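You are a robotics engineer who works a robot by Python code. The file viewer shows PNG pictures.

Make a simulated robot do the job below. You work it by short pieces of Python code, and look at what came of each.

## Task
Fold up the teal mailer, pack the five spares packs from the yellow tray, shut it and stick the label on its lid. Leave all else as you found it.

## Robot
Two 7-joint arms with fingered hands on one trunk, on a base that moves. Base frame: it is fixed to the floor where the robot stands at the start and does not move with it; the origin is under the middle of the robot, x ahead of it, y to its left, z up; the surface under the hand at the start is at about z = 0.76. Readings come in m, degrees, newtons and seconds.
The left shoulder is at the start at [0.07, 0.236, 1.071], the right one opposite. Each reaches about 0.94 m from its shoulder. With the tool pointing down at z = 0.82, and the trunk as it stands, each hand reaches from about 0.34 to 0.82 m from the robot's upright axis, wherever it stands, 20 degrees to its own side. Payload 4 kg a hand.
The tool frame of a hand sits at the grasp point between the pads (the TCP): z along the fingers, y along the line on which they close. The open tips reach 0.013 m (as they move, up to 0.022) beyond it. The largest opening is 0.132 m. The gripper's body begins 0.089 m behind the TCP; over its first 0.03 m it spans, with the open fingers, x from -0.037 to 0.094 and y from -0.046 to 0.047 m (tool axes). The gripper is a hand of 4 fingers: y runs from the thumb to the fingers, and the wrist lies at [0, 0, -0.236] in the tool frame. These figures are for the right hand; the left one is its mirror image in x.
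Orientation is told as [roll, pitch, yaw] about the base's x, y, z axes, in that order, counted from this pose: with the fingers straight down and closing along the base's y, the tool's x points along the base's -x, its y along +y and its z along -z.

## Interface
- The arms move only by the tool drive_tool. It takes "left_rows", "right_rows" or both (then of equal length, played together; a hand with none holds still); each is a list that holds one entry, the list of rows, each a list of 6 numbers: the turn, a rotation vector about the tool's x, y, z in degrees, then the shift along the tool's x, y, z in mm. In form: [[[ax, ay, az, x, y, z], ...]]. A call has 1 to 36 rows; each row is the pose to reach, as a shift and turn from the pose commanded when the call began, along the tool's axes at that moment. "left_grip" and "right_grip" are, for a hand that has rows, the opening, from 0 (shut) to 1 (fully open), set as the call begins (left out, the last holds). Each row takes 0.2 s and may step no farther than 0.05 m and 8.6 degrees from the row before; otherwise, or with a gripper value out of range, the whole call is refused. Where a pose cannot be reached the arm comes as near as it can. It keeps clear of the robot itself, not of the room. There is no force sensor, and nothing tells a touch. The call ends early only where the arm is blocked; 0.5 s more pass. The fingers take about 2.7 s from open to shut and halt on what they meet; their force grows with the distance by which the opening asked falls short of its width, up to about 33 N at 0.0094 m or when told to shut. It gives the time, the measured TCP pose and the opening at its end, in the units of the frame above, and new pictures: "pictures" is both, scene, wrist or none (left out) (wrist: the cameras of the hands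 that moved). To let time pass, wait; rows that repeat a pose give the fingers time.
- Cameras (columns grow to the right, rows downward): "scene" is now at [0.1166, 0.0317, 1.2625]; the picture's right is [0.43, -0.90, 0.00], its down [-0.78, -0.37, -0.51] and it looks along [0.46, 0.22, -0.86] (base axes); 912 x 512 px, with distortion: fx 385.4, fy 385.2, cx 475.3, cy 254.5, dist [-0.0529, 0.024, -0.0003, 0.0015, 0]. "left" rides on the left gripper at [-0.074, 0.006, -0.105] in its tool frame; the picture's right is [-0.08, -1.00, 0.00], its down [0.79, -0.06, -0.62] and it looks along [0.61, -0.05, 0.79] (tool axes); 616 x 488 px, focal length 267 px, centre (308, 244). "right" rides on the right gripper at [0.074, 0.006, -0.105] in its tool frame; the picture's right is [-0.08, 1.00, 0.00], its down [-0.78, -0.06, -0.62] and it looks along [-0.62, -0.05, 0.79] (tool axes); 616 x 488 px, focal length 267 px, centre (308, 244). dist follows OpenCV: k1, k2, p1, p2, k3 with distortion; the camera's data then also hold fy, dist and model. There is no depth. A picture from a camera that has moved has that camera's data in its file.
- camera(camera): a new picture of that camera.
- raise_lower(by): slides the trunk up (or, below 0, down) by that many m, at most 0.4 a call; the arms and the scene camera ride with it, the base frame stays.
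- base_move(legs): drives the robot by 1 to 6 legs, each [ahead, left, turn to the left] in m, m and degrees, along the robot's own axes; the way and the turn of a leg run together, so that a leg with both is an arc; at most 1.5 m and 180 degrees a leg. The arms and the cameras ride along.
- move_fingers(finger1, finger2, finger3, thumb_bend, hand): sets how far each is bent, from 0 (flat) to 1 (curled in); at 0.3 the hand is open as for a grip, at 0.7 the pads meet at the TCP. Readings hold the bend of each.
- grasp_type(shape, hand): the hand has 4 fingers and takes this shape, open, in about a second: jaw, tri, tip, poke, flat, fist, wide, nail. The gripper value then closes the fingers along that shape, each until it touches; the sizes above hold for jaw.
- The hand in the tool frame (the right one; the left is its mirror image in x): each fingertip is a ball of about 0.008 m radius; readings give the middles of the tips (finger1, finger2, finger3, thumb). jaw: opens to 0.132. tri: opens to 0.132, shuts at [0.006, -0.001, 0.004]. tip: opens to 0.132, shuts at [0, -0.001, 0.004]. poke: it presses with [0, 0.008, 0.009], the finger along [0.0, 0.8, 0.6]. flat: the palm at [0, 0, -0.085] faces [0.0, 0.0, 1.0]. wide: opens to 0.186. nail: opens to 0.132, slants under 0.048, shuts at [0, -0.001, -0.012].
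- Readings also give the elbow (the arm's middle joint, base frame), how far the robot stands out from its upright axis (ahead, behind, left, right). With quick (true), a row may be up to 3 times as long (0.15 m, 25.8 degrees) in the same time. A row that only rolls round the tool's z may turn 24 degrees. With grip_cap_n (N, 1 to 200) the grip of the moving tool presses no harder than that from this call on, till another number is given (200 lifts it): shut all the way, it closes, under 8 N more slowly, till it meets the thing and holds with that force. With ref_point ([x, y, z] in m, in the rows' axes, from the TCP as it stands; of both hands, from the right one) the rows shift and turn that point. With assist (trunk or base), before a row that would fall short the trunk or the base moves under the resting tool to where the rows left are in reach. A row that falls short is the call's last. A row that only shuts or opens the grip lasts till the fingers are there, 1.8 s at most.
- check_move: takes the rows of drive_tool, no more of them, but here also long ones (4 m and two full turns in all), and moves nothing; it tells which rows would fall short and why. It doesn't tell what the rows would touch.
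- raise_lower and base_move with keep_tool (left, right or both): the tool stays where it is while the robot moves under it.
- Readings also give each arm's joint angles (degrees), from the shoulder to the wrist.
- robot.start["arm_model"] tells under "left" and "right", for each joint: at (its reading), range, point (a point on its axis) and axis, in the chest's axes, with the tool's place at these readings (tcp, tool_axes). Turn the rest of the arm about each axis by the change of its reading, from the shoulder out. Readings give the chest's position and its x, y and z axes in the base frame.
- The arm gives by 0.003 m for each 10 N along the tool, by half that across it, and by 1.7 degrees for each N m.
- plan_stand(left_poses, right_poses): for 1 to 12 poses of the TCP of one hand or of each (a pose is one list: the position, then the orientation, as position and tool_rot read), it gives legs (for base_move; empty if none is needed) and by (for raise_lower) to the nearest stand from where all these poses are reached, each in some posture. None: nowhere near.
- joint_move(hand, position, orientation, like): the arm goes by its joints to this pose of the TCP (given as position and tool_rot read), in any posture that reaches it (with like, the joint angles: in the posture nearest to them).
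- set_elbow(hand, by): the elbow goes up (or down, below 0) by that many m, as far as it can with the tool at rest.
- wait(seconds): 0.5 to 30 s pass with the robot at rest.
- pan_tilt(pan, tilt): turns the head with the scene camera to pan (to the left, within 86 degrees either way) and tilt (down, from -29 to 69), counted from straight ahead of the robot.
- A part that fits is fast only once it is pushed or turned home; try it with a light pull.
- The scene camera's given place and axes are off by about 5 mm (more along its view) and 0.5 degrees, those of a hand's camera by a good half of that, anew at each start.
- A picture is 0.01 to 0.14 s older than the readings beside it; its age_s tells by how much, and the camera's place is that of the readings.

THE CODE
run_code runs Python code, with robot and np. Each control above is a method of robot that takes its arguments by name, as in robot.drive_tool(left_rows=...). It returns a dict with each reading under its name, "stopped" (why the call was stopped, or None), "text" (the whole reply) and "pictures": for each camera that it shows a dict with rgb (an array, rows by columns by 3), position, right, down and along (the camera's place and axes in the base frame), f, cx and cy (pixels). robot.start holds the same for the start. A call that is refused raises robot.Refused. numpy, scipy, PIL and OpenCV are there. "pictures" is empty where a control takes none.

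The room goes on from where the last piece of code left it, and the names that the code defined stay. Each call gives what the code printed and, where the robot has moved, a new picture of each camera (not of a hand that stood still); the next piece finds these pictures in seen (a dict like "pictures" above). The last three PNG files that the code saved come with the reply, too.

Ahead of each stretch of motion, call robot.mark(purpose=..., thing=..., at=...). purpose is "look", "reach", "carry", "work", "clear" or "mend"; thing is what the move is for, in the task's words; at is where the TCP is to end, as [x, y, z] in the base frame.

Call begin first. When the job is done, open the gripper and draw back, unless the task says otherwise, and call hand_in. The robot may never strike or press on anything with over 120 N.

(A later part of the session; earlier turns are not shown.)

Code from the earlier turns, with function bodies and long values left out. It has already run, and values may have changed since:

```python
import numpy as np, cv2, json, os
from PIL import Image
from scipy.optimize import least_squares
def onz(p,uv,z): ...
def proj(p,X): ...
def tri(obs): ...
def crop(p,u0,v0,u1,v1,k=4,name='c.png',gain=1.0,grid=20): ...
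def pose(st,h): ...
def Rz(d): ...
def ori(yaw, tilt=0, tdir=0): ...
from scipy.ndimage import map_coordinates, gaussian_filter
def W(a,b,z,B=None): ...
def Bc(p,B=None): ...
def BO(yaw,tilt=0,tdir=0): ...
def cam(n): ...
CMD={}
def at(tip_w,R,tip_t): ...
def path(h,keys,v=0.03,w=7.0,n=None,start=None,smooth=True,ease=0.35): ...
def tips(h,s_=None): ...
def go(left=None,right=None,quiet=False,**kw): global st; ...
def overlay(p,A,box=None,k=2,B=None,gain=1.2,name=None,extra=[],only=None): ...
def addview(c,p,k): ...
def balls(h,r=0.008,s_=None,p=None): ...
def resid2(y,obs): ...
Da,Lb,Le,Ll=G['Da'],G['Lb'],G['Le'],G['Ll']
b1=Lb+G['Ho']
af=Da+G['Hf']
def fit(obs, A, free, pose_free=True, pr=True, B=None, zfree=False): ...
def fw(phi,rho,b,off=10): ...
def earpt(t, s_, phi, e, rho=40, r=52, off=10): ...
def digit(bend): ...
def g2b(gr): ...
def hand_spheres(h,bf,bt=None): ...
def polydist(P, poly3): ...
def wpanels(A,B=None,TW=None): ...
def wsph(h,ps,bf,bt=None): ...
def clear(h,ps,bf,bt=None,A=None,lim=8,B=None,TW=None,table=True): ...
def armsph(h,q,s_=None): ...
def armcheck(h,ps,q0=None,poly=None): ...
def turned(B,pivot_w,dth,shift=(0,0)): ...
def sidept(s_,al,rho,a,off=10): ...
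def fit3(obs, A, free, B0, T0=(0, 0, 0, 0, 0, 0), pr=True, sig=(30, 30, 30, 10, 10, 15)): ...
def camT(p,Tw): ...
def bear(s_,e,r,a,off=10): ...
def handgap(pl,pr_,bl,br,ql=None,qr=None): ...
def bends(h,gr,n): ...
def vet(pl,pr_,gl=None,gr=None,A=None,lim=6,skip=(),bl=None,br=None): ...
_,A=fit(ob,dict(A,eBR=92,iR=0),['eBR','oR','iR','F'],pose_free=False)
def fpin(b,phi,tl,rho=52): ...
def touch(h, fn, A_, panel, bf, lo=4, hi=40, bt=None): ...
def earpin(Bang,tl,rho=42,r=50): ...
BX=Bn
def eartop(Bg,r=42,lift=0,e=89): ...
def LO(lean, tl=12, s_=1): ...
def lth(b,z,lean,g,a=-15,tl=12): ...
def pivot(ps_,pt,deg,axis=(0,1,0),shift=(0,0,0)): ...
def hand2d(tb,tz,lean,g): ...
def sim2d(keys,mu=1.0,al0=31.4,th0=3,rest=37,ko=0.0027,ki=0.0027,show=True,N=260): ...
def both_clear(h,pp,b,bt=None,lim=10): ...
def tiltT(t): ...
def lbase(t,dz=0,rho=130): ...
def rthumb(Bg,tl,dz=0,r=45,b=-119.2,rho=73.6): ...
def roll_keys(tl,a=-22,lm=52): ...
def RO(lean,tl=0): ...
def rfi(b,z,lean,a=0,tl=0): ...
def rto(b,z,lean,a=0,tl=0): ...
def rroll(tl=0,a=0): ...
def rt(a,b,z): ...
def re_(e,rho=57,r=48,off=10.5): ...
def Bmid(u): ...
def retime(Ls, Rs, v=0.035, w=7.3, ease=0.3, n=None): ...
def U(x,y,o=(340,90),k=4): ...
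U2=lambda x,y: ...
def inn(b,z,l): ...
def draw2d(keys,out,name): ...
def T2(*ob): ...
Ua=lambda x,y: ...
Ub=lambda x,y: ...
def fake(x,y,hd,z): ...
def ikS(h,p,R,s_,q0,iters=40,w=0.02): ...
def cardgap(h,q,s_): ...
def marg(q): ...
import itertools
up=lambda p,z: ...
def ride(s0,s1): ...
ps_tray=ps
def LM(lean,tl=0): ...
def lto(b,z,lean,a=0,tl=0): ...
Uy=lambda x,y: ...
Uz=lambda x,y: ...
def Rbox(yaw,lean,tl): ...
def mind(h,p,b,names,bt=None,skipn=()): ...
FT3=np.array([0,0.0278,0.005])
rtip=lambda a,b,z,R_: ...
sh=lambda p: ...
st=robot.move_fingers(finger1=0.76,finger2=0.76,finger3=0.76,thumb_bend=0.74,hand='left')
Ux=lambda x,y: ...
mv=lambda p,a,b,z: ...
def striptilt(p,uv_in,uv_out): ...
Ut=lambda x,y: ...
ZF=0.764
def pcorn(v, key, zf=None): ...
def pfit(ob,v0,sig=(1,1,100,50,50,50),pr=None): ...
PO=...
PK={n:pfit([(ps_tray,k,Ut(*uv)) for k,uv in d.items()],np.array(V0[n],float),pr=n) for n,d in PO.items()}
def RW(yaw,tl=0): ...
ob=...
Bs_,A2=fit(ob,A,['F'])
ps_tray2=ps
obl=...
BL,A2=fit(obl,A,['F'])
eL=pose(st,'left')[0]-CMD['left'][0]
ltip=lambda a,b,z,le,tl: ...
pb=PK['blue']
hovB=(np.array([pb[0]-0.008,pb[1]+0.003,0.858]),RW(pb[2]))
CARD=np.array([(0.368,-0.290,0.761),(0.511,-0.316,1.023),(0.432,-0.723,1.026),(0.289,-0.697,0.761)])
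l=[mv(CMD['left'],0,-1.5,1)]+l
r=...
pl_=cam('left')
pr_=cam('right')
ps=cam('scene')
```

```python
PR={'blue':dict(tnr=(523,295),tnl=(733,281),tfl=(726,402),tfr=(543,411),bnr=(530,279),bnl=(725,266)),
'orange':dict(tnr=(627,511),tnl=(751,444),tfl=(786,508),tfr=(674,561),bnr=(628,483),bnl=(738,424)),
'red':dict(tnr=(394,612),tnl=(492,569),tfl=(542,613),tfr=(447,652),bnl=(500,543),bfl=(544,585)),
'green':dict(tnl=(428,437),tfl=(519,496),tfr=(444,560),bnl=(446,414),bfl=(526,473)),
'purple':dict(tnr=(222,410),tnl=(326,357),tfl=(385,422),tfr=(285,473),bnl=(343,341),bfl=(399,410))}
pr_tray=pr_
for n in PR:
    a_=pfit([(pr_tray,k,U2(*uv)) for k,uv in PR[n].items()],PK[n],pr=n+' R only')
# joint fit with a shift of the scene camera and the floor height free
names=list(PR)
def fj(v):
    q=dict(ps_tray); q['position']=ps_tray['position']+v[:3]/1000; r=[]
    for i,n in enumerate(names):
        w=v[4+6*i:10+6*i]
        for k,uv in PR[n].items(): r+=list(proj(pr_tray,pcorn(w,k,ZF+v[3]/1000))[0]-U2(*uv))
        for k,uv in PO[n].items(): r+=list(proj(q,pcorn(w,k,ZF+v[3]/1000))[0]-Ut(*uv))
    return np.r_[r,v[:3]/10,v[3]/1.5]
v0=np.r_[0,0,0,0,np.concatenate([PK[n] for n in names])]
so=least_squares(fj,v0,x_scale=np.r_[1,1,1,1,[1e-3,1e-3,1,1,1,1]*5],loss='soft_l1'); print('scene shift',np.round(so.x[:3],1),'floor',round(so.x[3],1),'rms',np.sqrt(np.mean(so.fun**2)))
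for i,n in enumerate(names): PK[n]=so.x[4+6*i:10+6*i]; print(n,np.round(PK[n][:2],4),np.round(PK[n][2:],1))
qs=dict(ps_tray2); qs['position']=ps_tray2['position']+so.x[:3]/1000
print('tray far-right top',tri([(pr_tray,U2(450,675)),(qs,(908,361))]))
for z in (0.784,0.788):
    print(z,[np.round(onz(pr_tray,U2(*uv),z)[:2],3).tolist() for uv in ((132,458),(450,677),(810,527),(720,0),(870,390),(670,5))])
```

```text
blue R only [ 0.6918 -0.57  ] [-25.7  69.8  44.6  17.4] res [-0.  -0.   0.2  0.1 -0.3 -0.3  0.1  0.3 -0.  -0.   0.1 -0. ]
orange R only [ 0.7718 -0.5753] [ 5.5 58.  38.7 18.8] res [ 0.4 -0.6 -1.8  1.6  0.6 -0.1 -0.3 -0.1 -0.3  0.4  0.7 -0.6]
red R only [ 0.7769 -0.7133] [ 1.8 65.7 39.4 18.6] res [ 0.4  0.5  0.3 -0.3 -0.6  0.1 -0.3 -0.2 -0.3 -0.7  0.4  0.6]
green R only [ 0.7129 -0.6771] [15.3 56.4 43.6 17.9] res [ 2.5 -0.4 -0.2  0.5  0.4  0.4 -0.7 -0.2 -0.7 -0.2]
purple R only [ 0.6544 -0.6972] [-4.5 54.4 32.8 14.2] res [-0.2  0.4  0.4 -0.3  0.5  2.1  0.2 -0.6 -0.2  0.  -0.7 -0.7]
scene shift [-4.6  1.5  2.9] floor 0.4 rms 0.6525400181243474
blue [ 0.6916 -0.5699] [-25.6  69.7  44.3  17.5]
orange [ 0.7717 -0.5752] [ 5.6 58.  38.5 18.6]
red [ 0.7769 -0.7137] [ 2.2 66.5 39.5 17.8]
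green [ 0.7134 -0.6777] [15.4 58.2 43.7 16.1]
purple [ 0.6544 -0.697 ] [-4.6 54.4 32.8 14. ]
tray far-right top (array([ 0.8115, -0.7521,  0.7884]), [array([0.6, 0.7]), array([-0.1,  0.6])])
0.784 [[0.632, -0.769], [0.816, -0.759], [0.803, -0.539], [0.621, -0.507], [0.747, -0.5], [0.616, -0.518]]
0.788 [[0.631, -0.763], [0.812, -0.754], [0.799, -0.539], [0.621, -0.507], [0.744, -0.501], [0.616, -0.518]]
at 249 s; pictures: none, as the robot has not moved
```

```python
def lidfr(psi,Bang=85):
    H=np.array([Da+73*np.cos(np.radians(Bang)),0,73*np.sin(np.radians(Bang))]); p=np.radians(psi)
    return H,np.array([-np.cos(p),0,np.sin(p)]),np.array([-np.sin(p),0,-np.cos(p)])
def wingfr(sg,phi,psi,Bang=85):
    H,es,ed=lidfr(psi,Bang); eo=np.array([0,sg,0.]); f=np.radians(phi)
    return H+eo*Ll,es,np.cos(f)*eo+np.sin(f)*ed,-np.sin(f)*eo+np.cos(f)*ed
def wingR(sg,phih,dl,psi=95):
    O,es,w,m=wingfr(sg,phih,psi); z=-(np.cos(np.radians(dl))*w+np.sin(np.radians(dl))*es)
    return Rz(BX['th'])@np.c_[np.cross(m,z),m,z]
def wingP(sg,phi,s,d,n=0,psi=95,Bang=85):
    O,es,w,m=wingfr(sg,phi,psi,Bang); return W(*(O+s*es+d*w+n*m))
PINCH=np.array([0,-0.0005,0.0045])
for dl in (35,45,55):
  for h,sg in (('left',1),('right',-1)):
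    q0=st['left_joint angles'] if sg>0 else [92.7,18.9,-114,89.4,-66,3,72.5]
    start=CMD['left'] if sg>0 else (W(0,-140,90),BO(0))
    ks=[at(wingP(sg,0,106,43),wingR(sg,0,dl),PINCH+[0,0,0.05])]+[at(wingP(sg,f,106,43),wingR(sg,min(f,20+0.57*f),dl),PINCH) for f in (0,25,50,75,97)]+[at(wingP(sg,97,106,43,-10),wingR(sg,15,dl),np.array([0,-0.04,0.004])),at(wingP(sg,97,106,43,-10,36,90),wingR(sg,10,dl),np.array([0,-0.04,0.004]))]
    print(dl,end=' '); o=armcheck(h,path(h,ks,start=start),q0=q0)
```

```text
35 left err 0.000 margins [ 72.  54.  20.  23.  16.  33. 117.] end [ 67.  63. -95.  98. -36.  33. -48.] arm-obstacle mm 446
35 right err 0.000 margins [69. 45. 29. 19. 15. 52. 94.] end [  77.   56. -118.  118.   -7.    0.  -24.] arm-obstacle mm -9
45 left err 0.000 margins [ 70.  52.  20.  26.  16.  45. 113.] end [  75.   61. -101.  102.  -41.   24.  -44.] arm-obstacle mm 446
45 right err 0.000 margins [67. 45. 30. 23. 16. 72. 91.] end [  83.   52. -117.  119.  -20.   -5.  -16.] arm-obstacle mm 27
55 left err 0.000 margins [ 68.  51.  19.  32.  15.  52. 111.] end [  83.   58. -106.  105.  -47.   17.  -39.] arm-obstacle mm 450
55 right err 0.000 margins [65. 44. 29. 25. 16. 82. 94.] end [  88.   45. -117.  119.  -32.   -7.   -6.] arm-obstacle mm 66
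at 249 s; pictures: none, as the robot has not moved
```

```python
def err(h): return pose(st,h)[0]-CMD[h][0]
def grasp(n,dx=0,dy=0,z=0.780,tl=0):
    v=PK[n]; return (np.array([v[0],v[1],z])+Rz(v[2])@np.array([dx,dy+0.5,0])/1000,RW(v[2],tl))
eR=err('right'); print(np.round(eR*1000,1))
gB=grasp('blue'); gBc=(gB[0]-0.8*eR,gB[1])
waitL=at(wingP(1,0,106,43),wingR(1,0,50),PINCH+[0,0,0.075])
l=path('left',[mv(CMD['left'],0,0,26),(W(5,185,160),Rz(BX['th'])@ori(150,14,-90)),(W(55,215,225),Rz(BX['th'])@ori(112,30,-90)),waitL],v=0.035,w=7.3,ease=0.4)
r=path('right',[up(gBc,35),gBc],v=0.018,ease=0.8); print(len(l),len(r))
n1=len(r)+0
t=vet(l,r,A=A,lim=12,bl=0.58,br=0.42,skip=('table',))
```

```text
[-2.7  1.   4.4]
17 7
left err 0.000 margins [ 67.  50.  15.  42.  13.  42. 107.] end [ 101.   27. -132.   44.  -57.   73.  -65.] arm-obstacle mm 454
   left 0 {'oL': ('f1.2', 9.1), 'iL': ('f3.2', 8.9)}
right err 0.000 margins [ 67.  56.  18.  44.  12. 112. 104.] end [  94.   84. -129.   93.  -55.   -1.   68.] arm-obstacle mm 163
hand gap (561, 'arm', 'arm', 16)
CHECK 17 7 every row is in reach
at 249 s; pictures: scene
```

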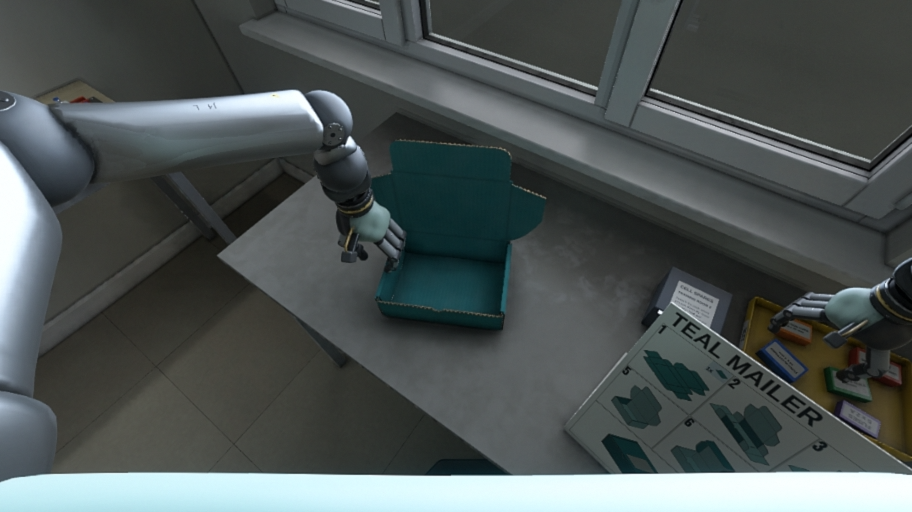

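```python
TR=[(0.6165,-0.5085),(0.7975,-0.4985),(0.812,-0.754),(0.631,-0.763)]
def boxd(P,c,yaw,half):
    Q=np.abs((P-c)@Rz(yaw))-half; return np.linalg.norm(np.maximum(Q,0),axis=1)+np.minimum(Q.max(1),0)
def obstacles(skip=()):
    O={}
    for i,nm in enumerate(('trayL','trayF','trayR','trayN')):
        p,q=np.array(TR[i]),np.array(TR[(i+1)%4]); d=q-p; cen=np.mean(TR,0); n=np.array([-d[1],d[0]])/np.linalg.norm(d); n*=np.sign(n@(cen-p))
        O[nm]=(np.r_[(p+q)/2+n*0.001,0.7745],np.degrees(np.arctan2(d[1],d[0])),np.array([np.linalg.norm(d)/2,0.002,0.0135]))
    O['floor']=(np.r_[np.mean(TR,0),0.759],3.4,np.array([0.09,0.128,0.005]))
    O['disp']=(np.array([0.668,-0.385,0.798]),0,np.array([0.075,0.064,0.038]))
    for n,v in PK.items():
        if n not in skip: O[n]=(np.array([v[0],v[1],ZF+v[5]/2000]),v[2],np.array([v[4],v[3],v[5]])/2000)
    return O
def tclear(ps_,g_,lim=8,skip=(),h='right',bt=None):
    N,P,r=wsph(h,ps_,g2b(g_),bt); out={}
    for n,(c,y,hf) in obstacles(skip).items():
        d=(boxd(P,c,y,hf)-r)*1000; i=d.argmin()
        if d[i]<lim: out[n]=(N[i],round(float(d[i]),1))
    return out
for g_,dx,dy in ((0.7,0,0),(0.62,0,0),(0.62,5,-2),(0.62,7,-2),(0.64,7,-3)): print(g_,dx,dy,tclear(grasp('blue',dx,dy),g_))
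for n,g_,dx,dy in (('green',0.54,0,0),('green',0.54,3,0),('orange',0.54,-9,0),('orange',0.54,-11,0),('purple',0.52,0,0),('purple',0.52,5,0)): print(n,g_,dx,dy,tclear(grasp(n,dx,dy),g_,skip=('blue',)+(('green',) if n!='green' else ())))
```

```text
0.7 0 0 {'trayL': ('f1.2', -6.9), 'floor': ('th.2', 2.0)}
0.62 0 0 {'trayL': ('f1.2', -3.9), 'floor': ('th.2', 2.0), 'blue': ('th.2', 5.7)}
0.62 5 -2 {'trayL': ('f1.2', -0.0), 'floor': ('th.2', 2.0), 'orange': ('f3.2', 6.9), 'blue': ('f2.2', 4.7)}
0.62 7 -2 {'trayL': ('f1.2', 0.9), 'floor': ('th.2', 2.0), 'orange': ('f3.2', 5.0), 'blue': ('f2.2', 4.7)}
0.64 7 -3 {'trayL': ('f1.2', 0.9), 'floor': ('th.2', 2.0), 'orange': ('f3.2', 5.0), 'blue': ('f2.2', 5.0)}
green 0.54 0 0 {'floor': ('th.2', 2.0), 'green': ('th.2', 6.2)}
green 0.54 3 0 {'floor': ('th.2', 2.0), 'green': ('th.2', 6.2)}
orange 0.54 -9 0 {'trayF': ('f3.2', 5.5), 'floor': ('th.2', 2.0), 'orange': ('th.2', 6.3)}
orange 0.54 -11 0 {'trayF': ('f3.2', 7.5), 'floor': ('th.2', 2.0), 'orange': ('th.2', 6.3)}
purple 0.52 0 0 {'trayR': ('th.1', 3.6), 'trayN': ('f1.2', -1.6), 'floor': ('th.2', 2.0), 'purple': ('th.2', 6.7)}
purple 0.52 5 0 {'trayR': ('th.2', 3.1), 'trayN': ('f1.2', 3.3), 'floor': ('th.2', 2.0), 'purple': ('th.2', 6.7)}
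at 249 s; pictures: none, as the robot has not moved
```

```python
def gpose(n,dx,dy,dyaw=0,z=0.780,tl=0):
    p,R_=grasp(n,dx,dy,z); return (p,RW(PK[n][2]+dyaw,tl))
def best(n,skip,gs,dxs,dys,dyaws,top=4):
    o=[]
    for g_,dx,dy,dw in itertools.product(gs,dxs,dys,dyaws):
        c=tclear(gpose(n,dx,dy,dw),g_,lim=12,skip=skip); c.pop('floor',None); o.append((min([v[1] for v in c.values()]+[12]),g_,dx,dy,dw,c))
    o.sort(key=lambda x:-x[0])
    for x in o[:top]: print(n,x)
best('blue',(),(0.58,0.60,0.63,0.66),(5,7,9,11),(-2,-4,-6),(-8,-4,0,4,8),6)
best('purple',('blue','green','orange'),(0.48,0.5,0.52),(4,6,8),(0,2,4),(0,4))
```

```text
blue (2.7, 0.63, 9, -4, 0, {'trayL': ('f1.2', 3.1), 'orange': ('f3.2', 2.7), 'blue': ('f2.2', 3.4)})
blue (2.7, 0.66, 7, -6, 0, {'trayL': ('f1.2', 2.7), 'orange': ('f3.2', 4.5), 'blue': ('f2.2', 3.3)})
blue (2.6, 0.6, 9, -2, 0, {'trayL': ('f1.2', 2.6), 'orange': ('f3.2', 2.7), 'blue': ('f2.2', 3.4)})
blue (2.6, 0.66, 9, -6, 0, {'trayL': ('f1.2', 3.6), 'orange': ('f3.2', 2.6), 'blue': ('f2.2', 3.3)})
blue (2.6, 0.66, 11, -4, 4, {'trayL': ('f1.2', 2.6), 'orange': ('f3.2', 5.4), 'blue': ('f1.2', 3.6)})
blue (2.3, 0.66, 5, -6, -4, {'trayL': ('f1.2', 2.3), 'orange': ('f3.2', 2.6), 'blue': ('f2.2', 3.2)})
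purple (4.5, 0.52, 6, 2, 0, {'trayR': ('th.1', 4.6), 'trayN': ('f1.2', 4.5), 'purple': ('th.2', 4.7)})
purple (4.4, 0.52, 8, 2, 0, {'trayR': ('th.1', 4.4), 'trayN': ('f1.2', 6.4), 'purple': ('th.2', 4.7)})
purple (4.1, 0.48, 8, 0, 0, {'trayR': ('th.1', 4.1), 'trayN': ('f1.2', 5.9), 'purple': ('th.2', 4.1)})
purple (4.0, 0.48, 6, 0, 0, {'trayR': ('th.1', 4.3), 'trayN': ('f1.2', 4.0), 'purple': ('th.2', 4.1)})
at 249 s; pictures: none, as the robot has not moved
```

```python
gB=gpose('blue',9,-4); gBc=(gB[0]-0.8*eR,gB[1])
r=path('right',[up(gBc,50),up(gBc,24)],n=5,ease=0.6)
robot.mark(purpose='reach',thing='blue spares pack',at=[float(x) for x in gB[0]])
go(l[:5],r,right_grip=0.63)
pr_=cam('right'); print('err',np.round(err('right')*1000,1))
def tover(p,name='a.png',box=None,k=2,gain=1.3):
    ex=[[np.r_[q,0.788] for q in np.linspace(TR[i],TR[(i+1)%4],8)] for i in range(4)]
    for n,v in PK.items(): ex.append([pcorn(v,k_) for k_ in ('tnl','tfl','tfr','tnr','tnl','bnl','bnr','tnr')])
    return overlay(p,None,box,k,name=name,gain=gain,extra=ex)
tover(pr_)
print(tclear(up(pose(st,'right'),-24),0.63))
```

```text
t 250.0 stopped None trunk 1.2701
left tcp(box) [  1.6 166.8 144.2] err mm [ 0.5 -1.2  0.8] deg [ 0.1 -0.1  0.1] w 0.0402 bend [0.58, 0.58, 0.58, 0.58]
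   tips [[-29.0, 147.4, 141.9], [-7.5, 140.4, 142.6], [14.3, 132.6, 144.5], [10.8, 194.4, 135.6]] q [95.6, 42.5, -108.1, 93.5, -68.5, 9.1, 24.4]
right tcp(box) [ -79.8 -655.1   41.3] err mm [-0.9  0.1  3.8] deg [-0.2  0.3  0. ] w 0.081 bend [0.45, 0.45, 0.45, 0.46]
   tips [[-55.2, -607.0, 36.4], [-41.6, -625.2, 36.3], [-27.3, -643.2, 36.5], [-120.1, -686.2, 37.5]] q [96.1, 87.4, -125.1, 93.6, -61.3, -1.7, 66.0]
err [-0.9 -0.3  3.8]
{'trayL': ('f1.2', 4.1), 'floor': ('th.2', 2.7), 'orange': ('f3.2', 1.0), 'blue': ('f1.2', 2.9)}
at 250 s; pictures: scene, right, left, a.png
```

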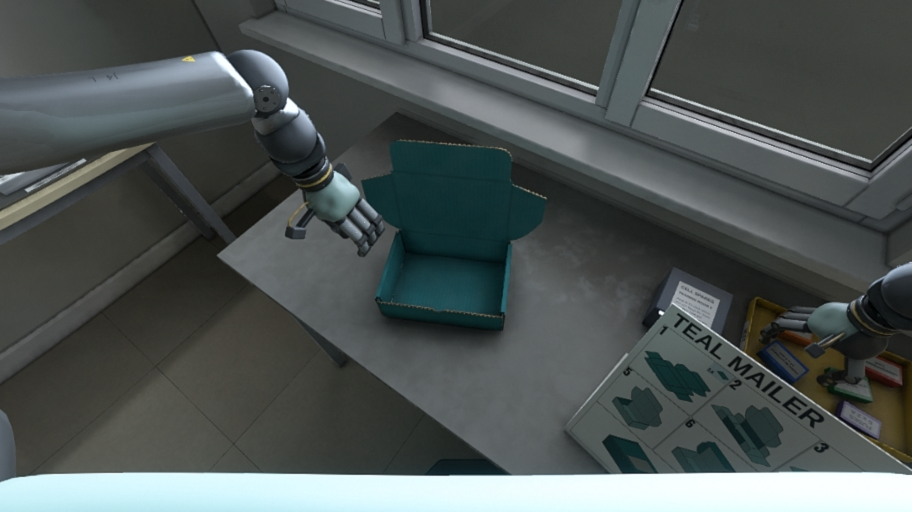

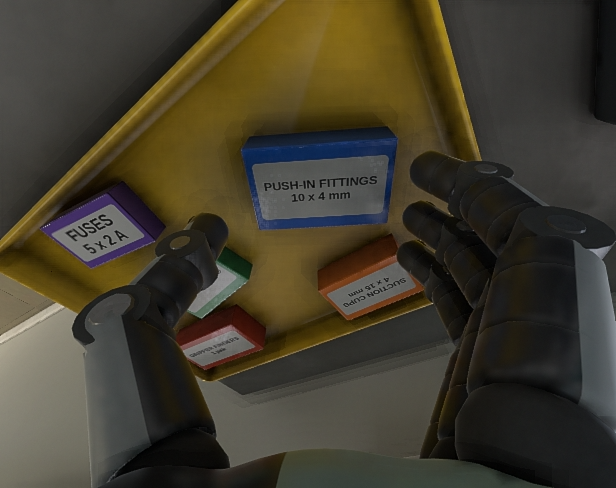

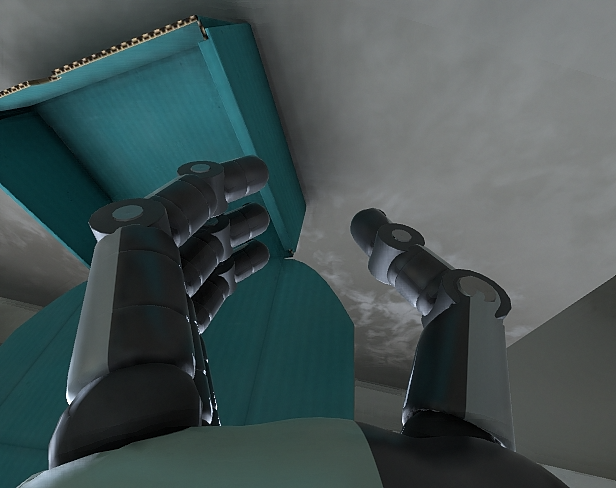

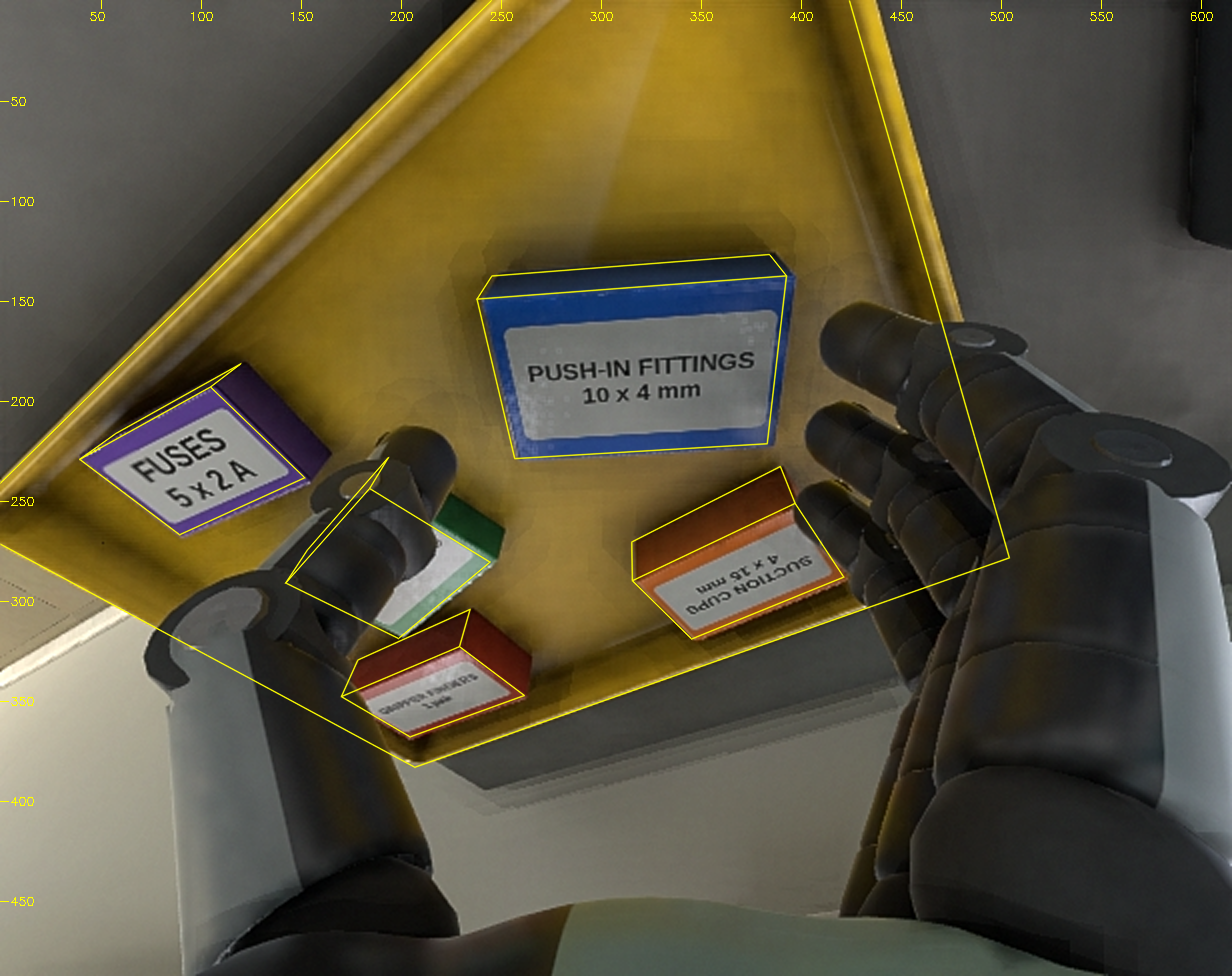

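```python
eR=err('right'); gB=gpose('blue',7.5,-1.5); gBc=(gB[0]-eR,gB[1])
r=[up(gBc,z) for z in (17,8,2,0)]
go(l[5:9],r,quiet=True)
robot.mark(purpose='reach',thing='blue spares pack (grip)',at=[float(x) for x in gB[0]])
go(l[9:12],[gBc]*3,right_grip=0.47,grip_cap_n=10)
pr_=cam('right'); ps=cam('scene'); tover(pr_)
crop(ps,340,190,560,335,6,'b.png',1.8)
```

```text
t 253.0 stopped None trunk 1.269
left tcp(box) [ 50.8 214.6 220.6] err mm [ 1.7  0.1 -0.1] deg [ 0.2 -0.2  0.4] w 0.0402 bend [0.58, 0.58, 0.58, 0.58]
   tips [[15.9, 219.2, 212.1], [26.3, 201.3, 221.1], [36.2, 183.0, 231.4], [77.5, 225.1, 210.5]] q [102.9, 44.9, -113.7, 74.4, -64.8, 38.1, -36.6]
right tcp(box) [ -77.3 -652.3   15. ] err mm [ 1.2 -1.4  1.8] deg [-0.2  0.1  0.1] w 0.0678 bend [0.5, 0.5, 0.51, 0.48]
   tips [[-58.8, -609.2, 9.7], [-44.4, -627.5, 10.6], [-31.0, -646.1, 10.3], [-112.5, -680.5, 11.9]] q [92.5, 84.9, -126.6, 91.9, -55.9, -1.1, 66.9]
at 253 s; pictures: scene, right, left, a.png, b.png
```

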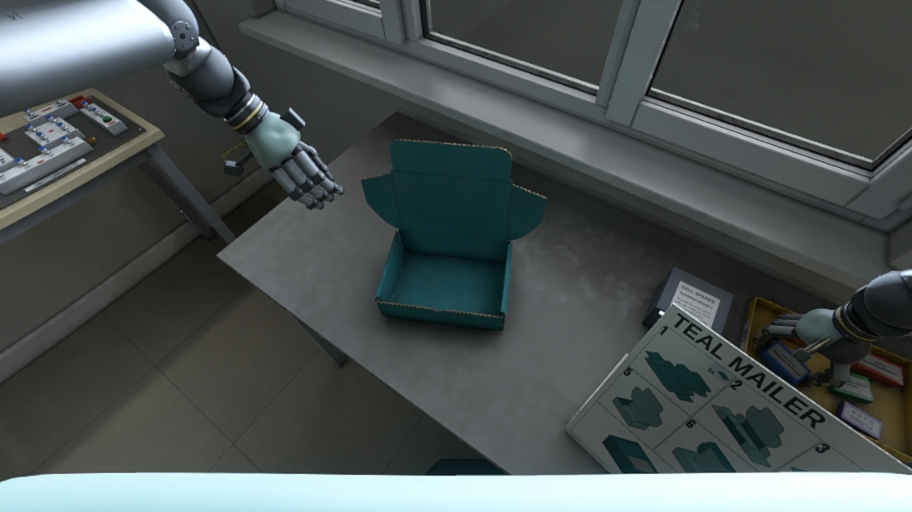

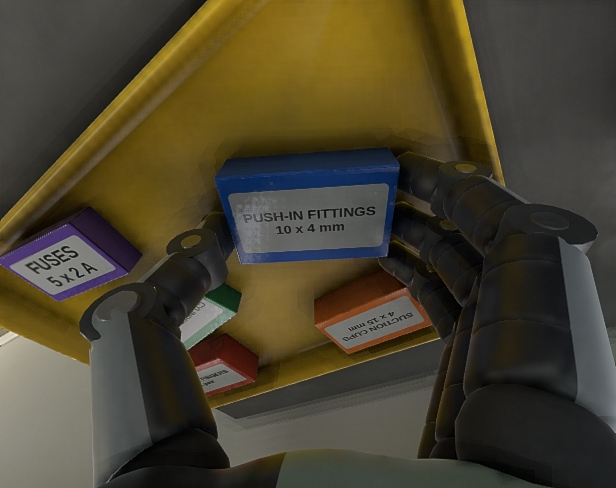

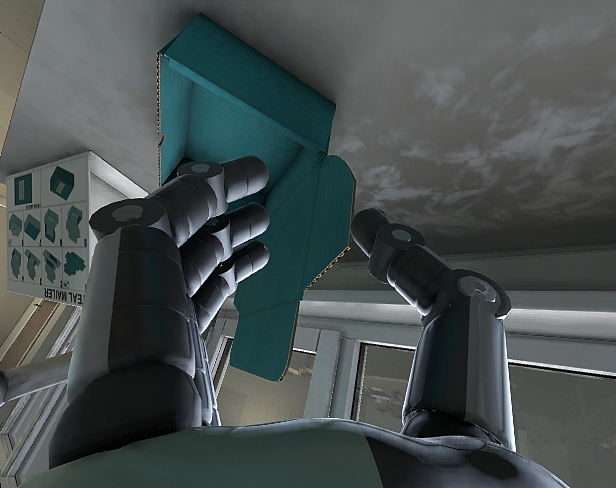

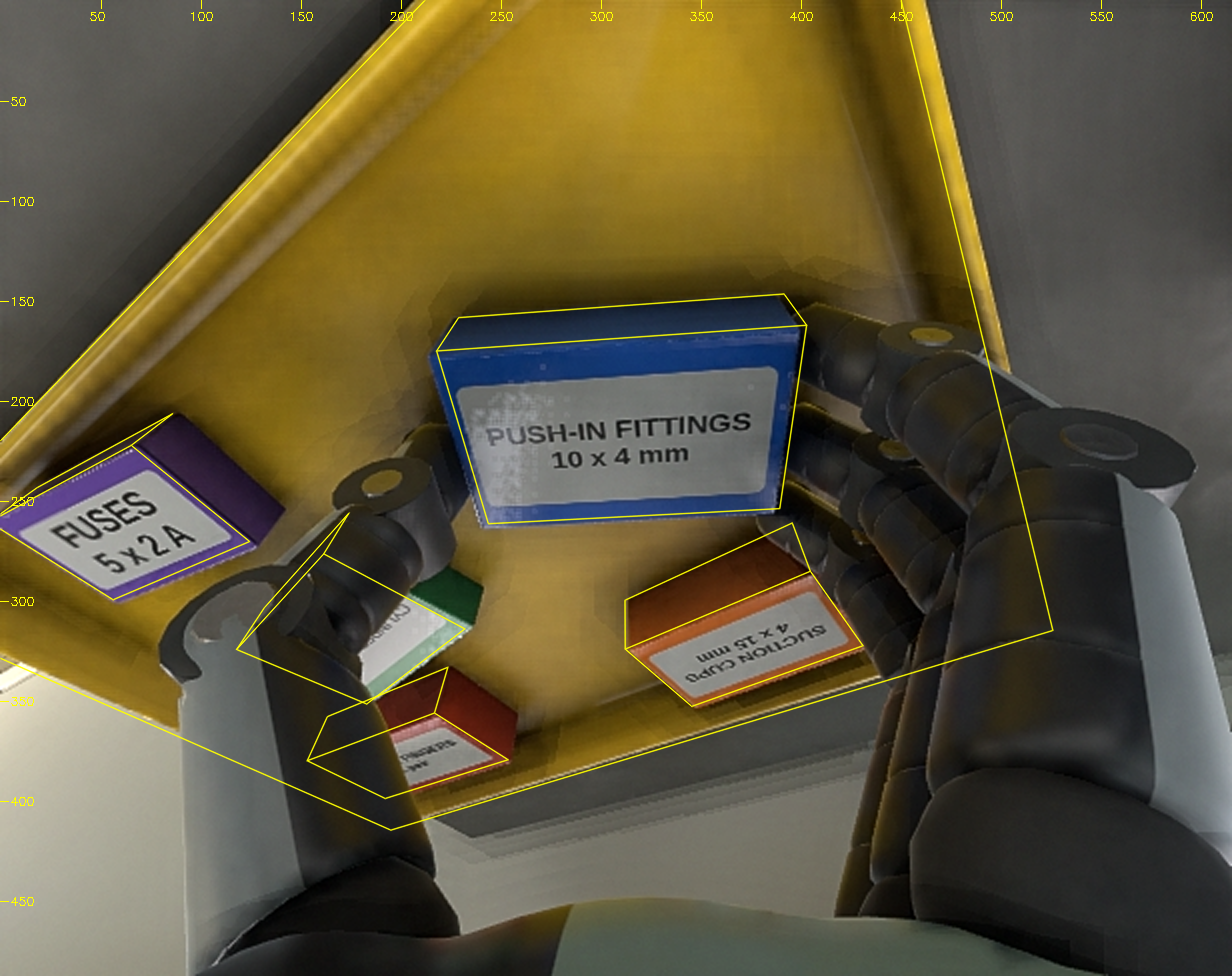

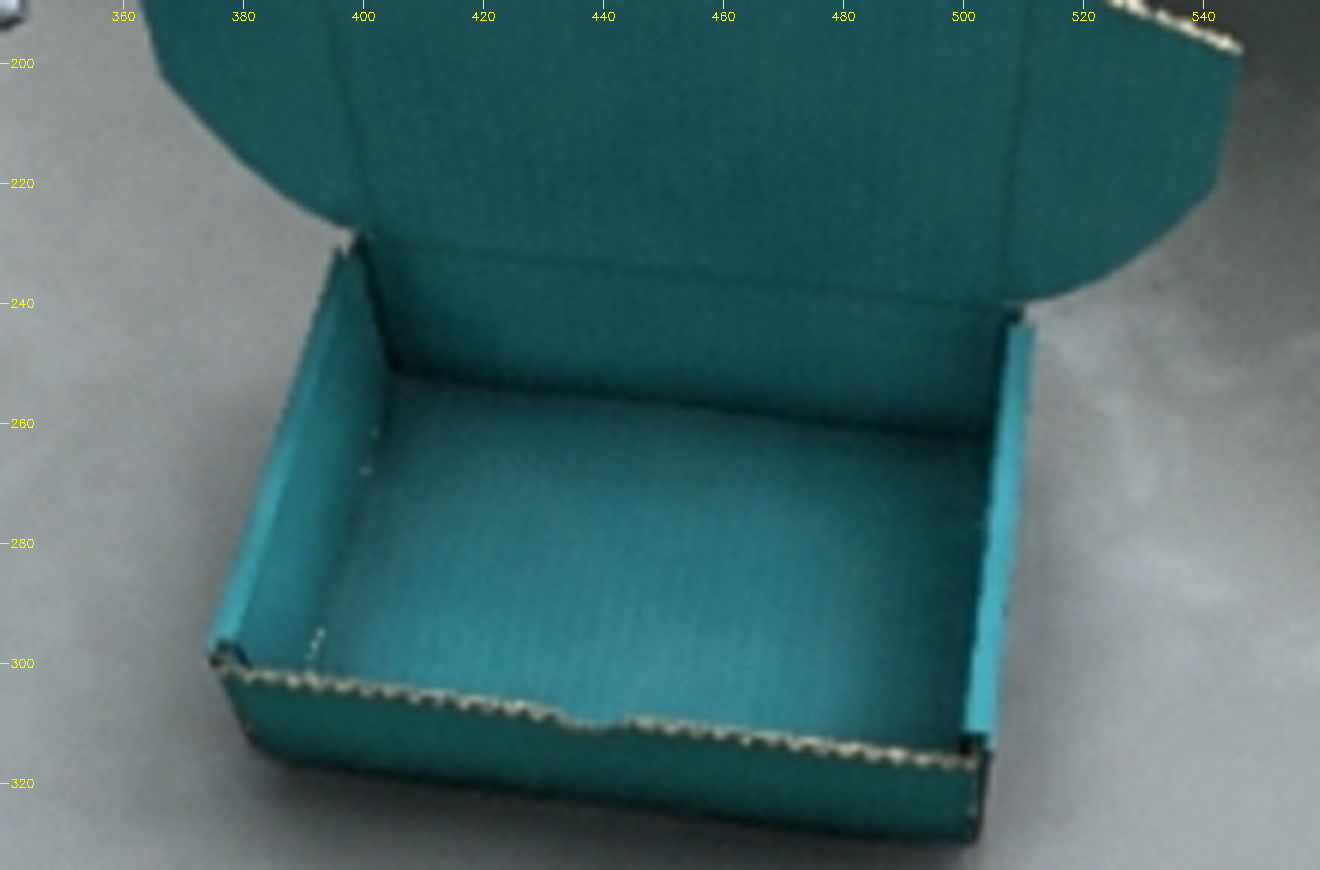

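```python
ob=[(ps,'F',(-af,Le),Ux(226,672)),(ps,'F',(-af,-Le),Ux(980,765)),(ps,'base',(-Da-1.5,-Lb-1,-1),Ux(978,842)),(ps,'base',((-Da-1.5,-100,-1),(-Da-1.5,100,-1)),Ux(320,768)),
(ps,'base',((Da-1.5,-100,1.5),(Da-1.5,100,1.5)),Ux(430,376)),(ps,'base',((Da-1.5,-100,1.5),(Da-1.5,100,1.5)),Ux(960,437)),(ps,'oR',(Da+1,-b1),Ux(1030,324)),(ps,'oL',(Da+1,b1),Ux(340,248))]
B2,A2=fit(ob,A,['F']); BX.update(B2); BX['c']=W(0,1.5,0)[:2]; print(BX)
def carry_keys(g0,hov):
    y0=np.degrees(np.arctan2(g0[1][1,1],g0[1][0,1]))-90; y1=BX['th']; yy=lambda t:RW(y0+(y1-y0)*t)
    x0,y0_,z0=g0[0]
    ks=[up(g0,38),(np.array([0.4*x0+0.6*0.69,0.5*y0_+0.5*-0.47,0.875]),yy(0.15)),(np.array([0.672,-0.38,0.890]),yy(0.35)),(np.array([0.625,-0.24,0.893]),yy(0.6)),(W(-20,-165,128),yy(0.85)),hov]
    return ks
def hcard(ps_,g_):
    return round(min(min(polydist(wsph('right',p,g2b(g_))[1],CARD)-wsph('right',p,g2b(g_))[2]) for p in ps_)*1000)
def dispgap(ps_,g_): return min([tclear(p,g_,lim=99,skip=tuple(PK)).get('disp',(0,99))[1] for p in ps_])
hov=(W(-33,-41,92),BO(0))
r=path('right',carry_keys(CMD['right'],hov),v=0.043,w=7,ease=0.55); print(len(r),max(np.linalg.norm(r[i+1][0]-r[i][0]) for i in range(len(r)-1)),hcard(r,0.5),dispgap(r,0.5))
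t=vet(l[12:],r,A=A,lim=15,bl=0.58,br=0.49,skip=('table',))
print([np.round(Bc(p[0])).tolist() for p in r[-6:]])
```

```text
shift(box mm) [-1.4 -1.8] dth 0.27 dz -0.0 {'F': 84.3} res [-1.   0.1 -0.2 -0.3  0.4  0.7  0.4 -0.5  0.2  0.4 -0.7  0.2  0.2]
{'c': array([0.4742, 0.0418]), 'th': np.float64(27.069003423510797), 'z': np.float64(0.7630000054500911)}
21 0.0423943028784478 50 32.3
left err 0.000 margins [ 67.  51.  17.  44.  19.  44. 106.] end [ 101.   28. -130.   46.  -59.   71.  -66.] arm-obstacle mm 577
right err 0.000 margins [ 67.  29.  22.  35.   8. 112.  78.] end [  91.    6. -110.   89.  -70.    2.   91.] arm-obstacle mm 124
   right 19 {'iR': ('th.2', 13.8)}
hand gap (195, 'f3.2', 'palm', 20)
CHECK 5 21 every row is in reach
[[-20.0, -164.0, 128.0], [-24.0, -132.0, 124.0], [-28.0, -102.0, 116.0], [-30.0, -77.0, 107.0], [-32.0, -56.0, 98.0], [-33.0, -41.0, 92.0]]
at 253 s; pictures: scene
```

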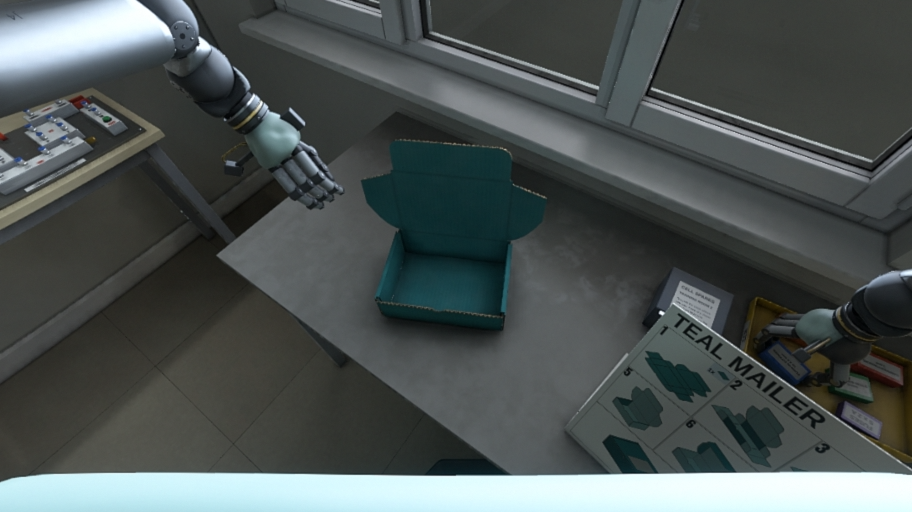

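```python
robot.mark(purpose='carry',thing='blue spares pack',at=[float(x) for x in W(-35.5,-40.5,17)])
go(l[12:],r)
pr_=cam('right'); ps=cam('scene'); pl_=cam('left')
overlay(pr_,A,None,2,name='a.png',gain=1.8,only=['oR','iR','F','base','B','iL'])
crop(ps,735,285,912,455,5,'b.png',1.7,20)
```

```text
t 258.4 stopped None trunk 1.269
left tcp(box) [105.3 201.4 239.2] err mm [ 3.9 -1.4  0.2] deg [0.2 0.1 0.2] w 0.0402 bend [0.58, 0.58, 0.58, 0.58]
   tips [[75.9, 215.9, 223.5], [77.6, 198.0, 237.4], [78.5, 180.4, 252.4], [134.8, 199.2, 232.7]] q [101.9, 28.2, -129.7, 47.0, -58.3, 69.8, -65.1]
right tcp(box) [-31.9 -40.9  94.1] err mm [1.1 0.1 2.1] deg [-0.2  0.2 -0.4] w 0.0636 bend [0.51, 0.51, 0.55, 0.49]
   tips [[-54.2, -1.6, 89.6], [-31.6, -0.7, 89.2], [-9.0, -7.8, 89.1], [-32.4, -85.3, 90.2]] q [92.7, 5.4, -111.2, 89.1, -69.1, 3.0, 91.7]
at 258 s; pictures: scene, right, left, a.png, b.png
```

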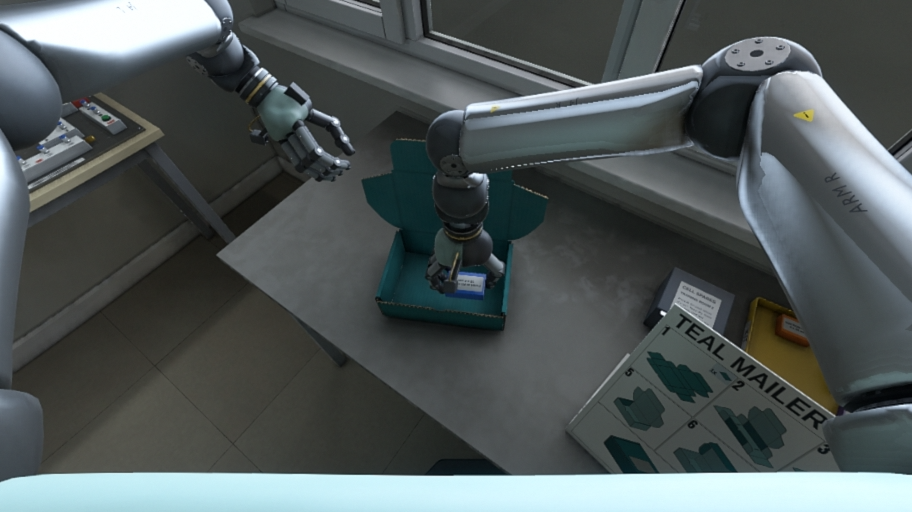

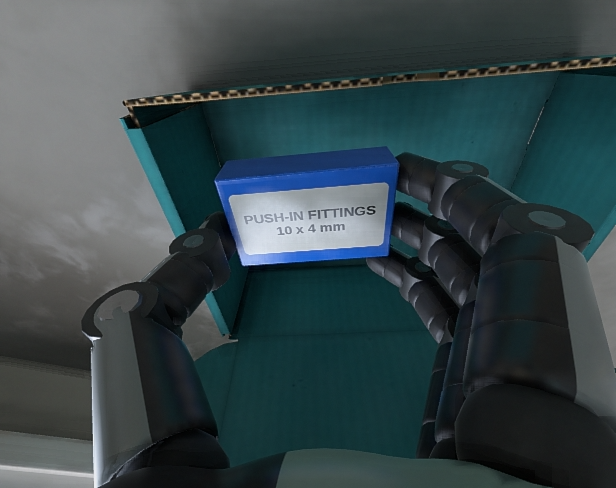

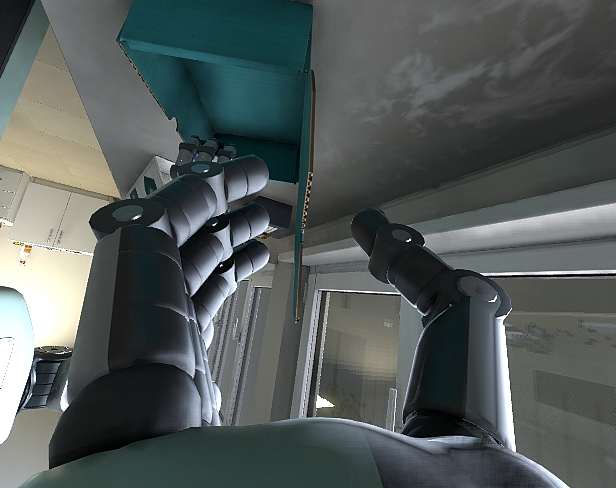

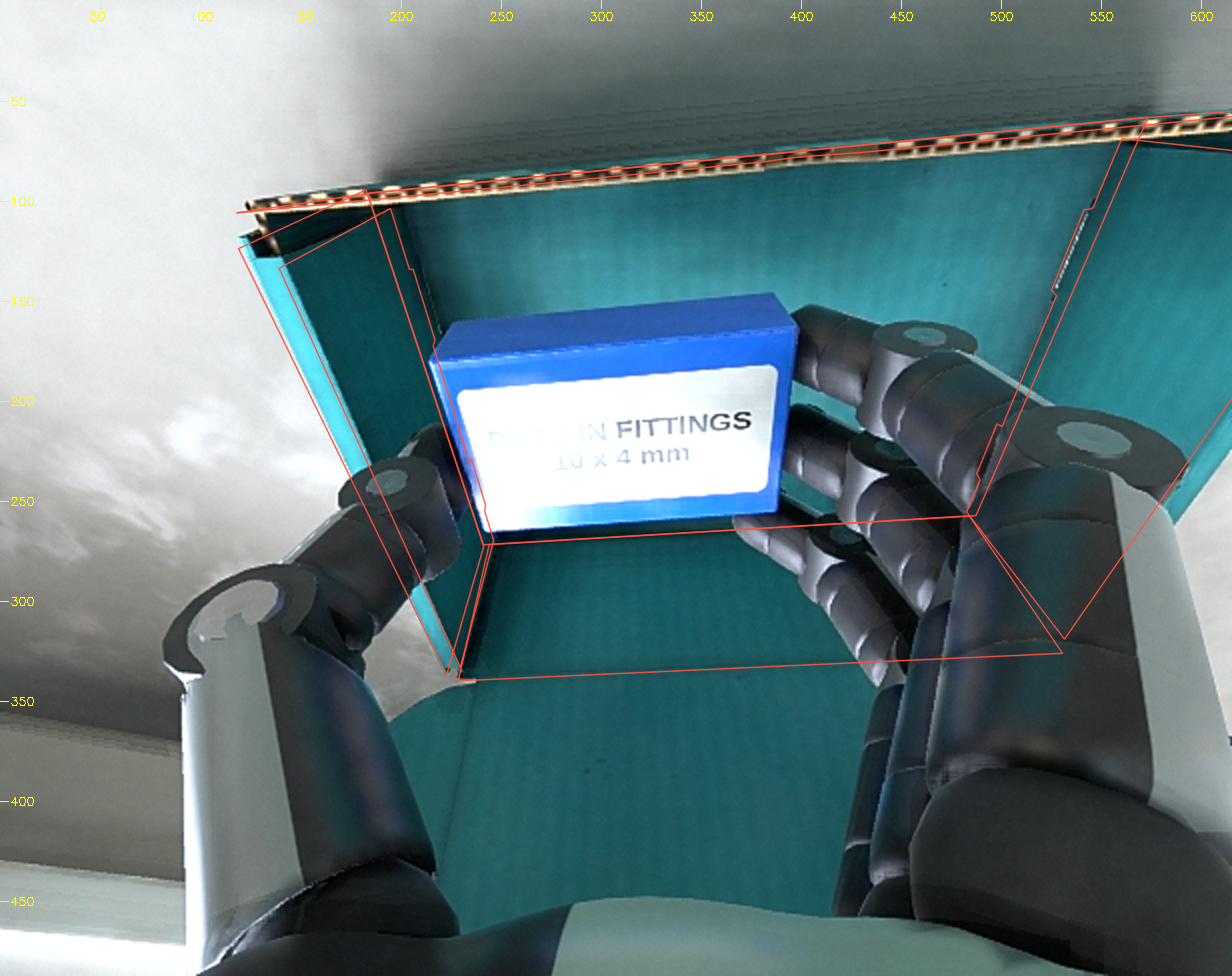

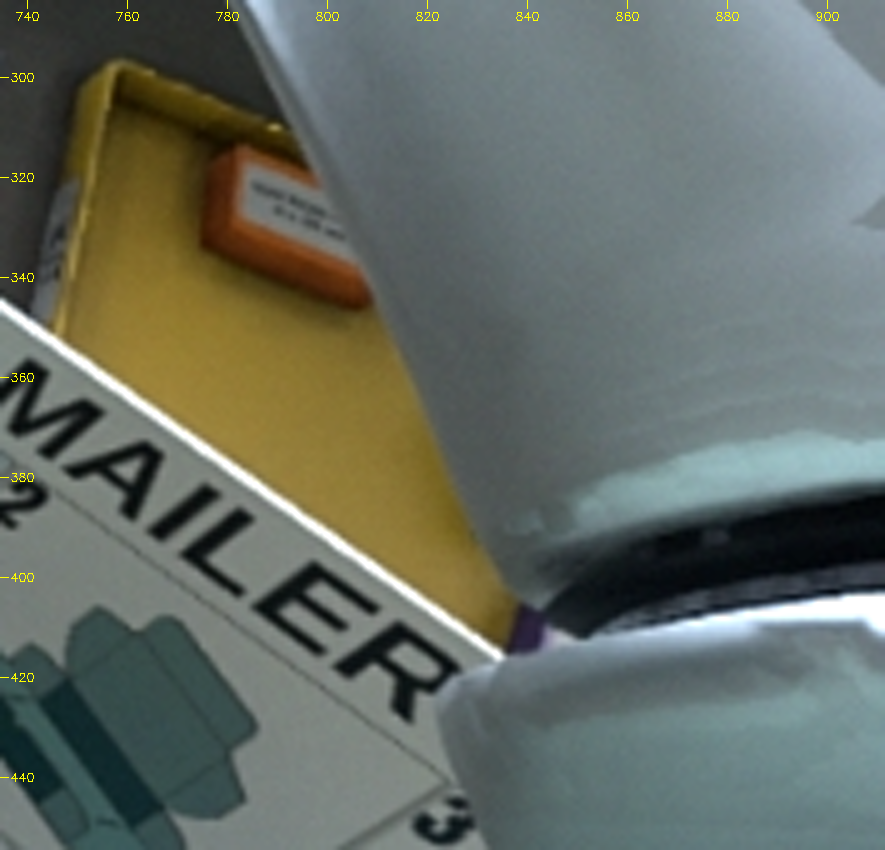

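```python
Image.fromarray(np.hstack([crop(pr_,185,110,245,175,9,None,3.0,20),crop(pr_,505,90,565,155,9,None,2.2,20)])).save('a.png')
# white content across each tab, as an equivalent visible height on the wall
def whiteh(p,sg,a0,a1_):
    im=p['rgb'].astype(float); out=[]
    zs=np.linspace(-6,10,65); As=np.linspace(a0,a1_,25)
    P=np.array([[W(a,sg*112.2,z) for a in As] for z in zs]).reshape(-1,3); uv=proj(p,P)
    red=map_coordinates(im[:,:,0],[uv[:,1],uv[:,0]],order=1).reshape(len(zs),-1).mean(1)
    return np.round(red[::4]).tolist()
print(whiteh(pr_,1,-50,-32)); print(whiteh(pr_,-1,-50,-38))
crop(pl_,270,40,350,100,10,'b.png',2.0)
```

```text
[26.0, 26.0, 25.0, 25.0, 24.0, 24.0, 24.0, 30.0, 68.0, 37.0, 16.0, 16.0, 15.0, 16.0, 16.0, 16.0, 17.0]
[6.0, 3.0, 3.0, 3.0, 3.0, 3.0, 3.0, 3.0, 4.0, 4.0, 4.0, 4.0, 4.0, 4.0, 5.0, 5.0, 5.0]
at 258 s; pictures: a.png, b.png
```

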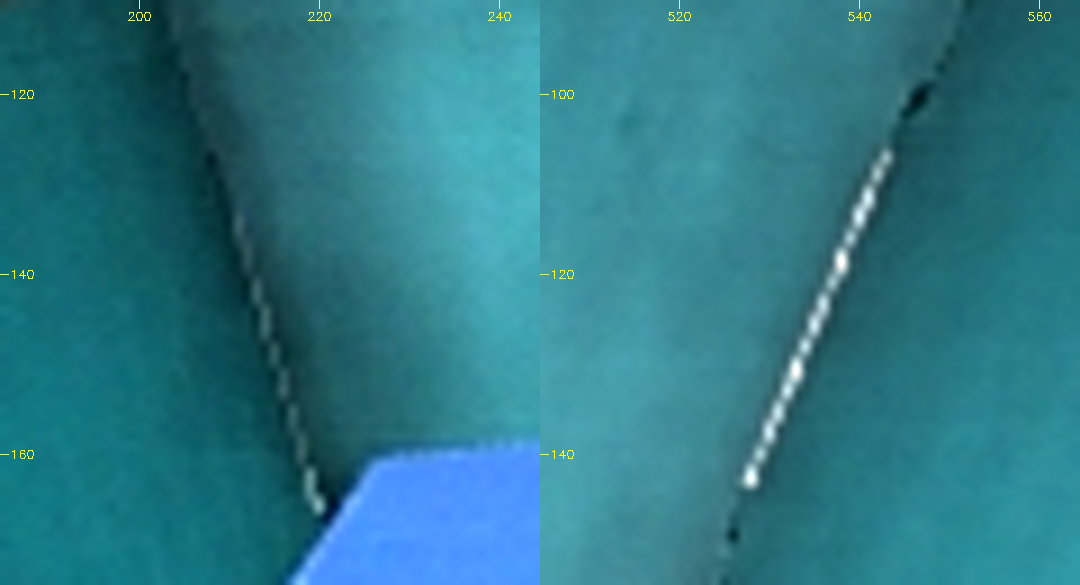

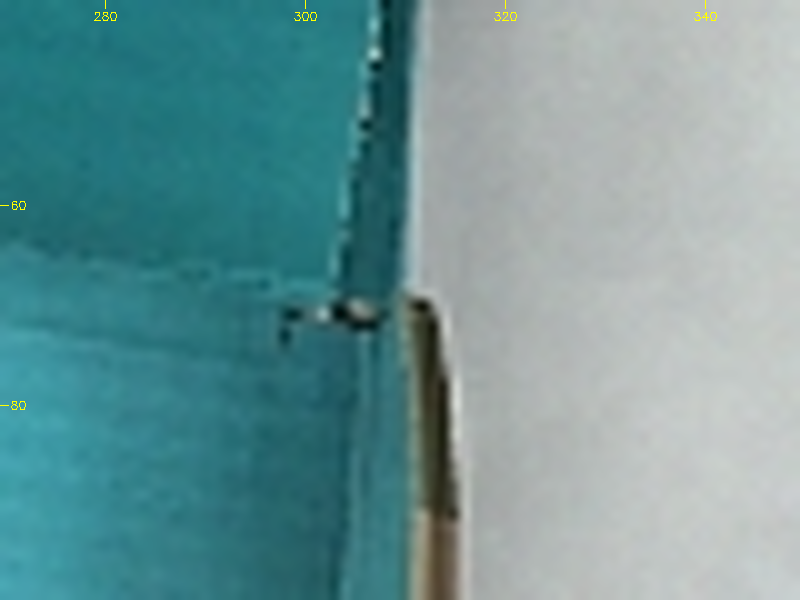

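```python
BX['c']=W(-0.5,1.5,0)[:2]
def place(a,b,z,R_=None,n=None):
    e=err('right'); tg=(W(a,b,z)-e,BO(0) if R_ is None else R_)
    h_=Bc(CMD['right'][0])[2]-Bc(tg[0])[2]
    rows=[up(tg,h_*f) for f in (0.8,0.52,0.26,0.09,0.02,0)]
    for p in rows:
        c=clear('right',(p[0]+e,p[1]),np.mean(st['right_bend']),A=A,lim=3); c.pop('base',None); c.pop('table',None)
        if c: print('near',c)
    go(None,rows); return tg
def back_keys(hov):
    c=CMD['right']; y0=BX['th']; y1=np.degrees(np.arctan2(hov[1][1,1],hov[1][0,1]))-90; yy=lambda t:RW(y0+(y1-y0)*t)
    a,b,z=Bc(c[0])
    return [(W(a,b,70),c[1]),(W(0.6*a-8,0.7*b-25,112),BO(0)),(W(-20,-165,128),yy(0.15)),(np.array([0.625,-0.24,0.893]),yy(0.4)),(np.array([0.672,-0.38,0.890]),yy(0.65)),(np.array([0.3*0.69+0.7*hov[0][0],0.75*hov[0][1]+0.25*-0.42,0.868]),yy(0.92)),hov]
tg=place(-35,-40,16)
pr_=cam('right'); crop(pr_,0,0,616,488,1,'a.png',1.6,None)
```

```text
t 259.8 stopped None trunk 1.2712
right tcp(box) [-36.8 -40.6  16.4] err mm [-0.8 -0.5  2.5] deg [-0.3  0.2 -0.4] w 0.0636 bend [0.51, 0.51, 0.55, 0.49]
   tips [[-59.1, -1.4, 11.9], [-36.5, -0.4, 11.4], [-13.9, -7.6, 11.3], [-37.3, -85.0, 12.5]] q [84.7, 2.6, -116.3, 81.9, -63.1, -1.7, 88.2]
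at 260 s; pictures: scene, right, a.png
```

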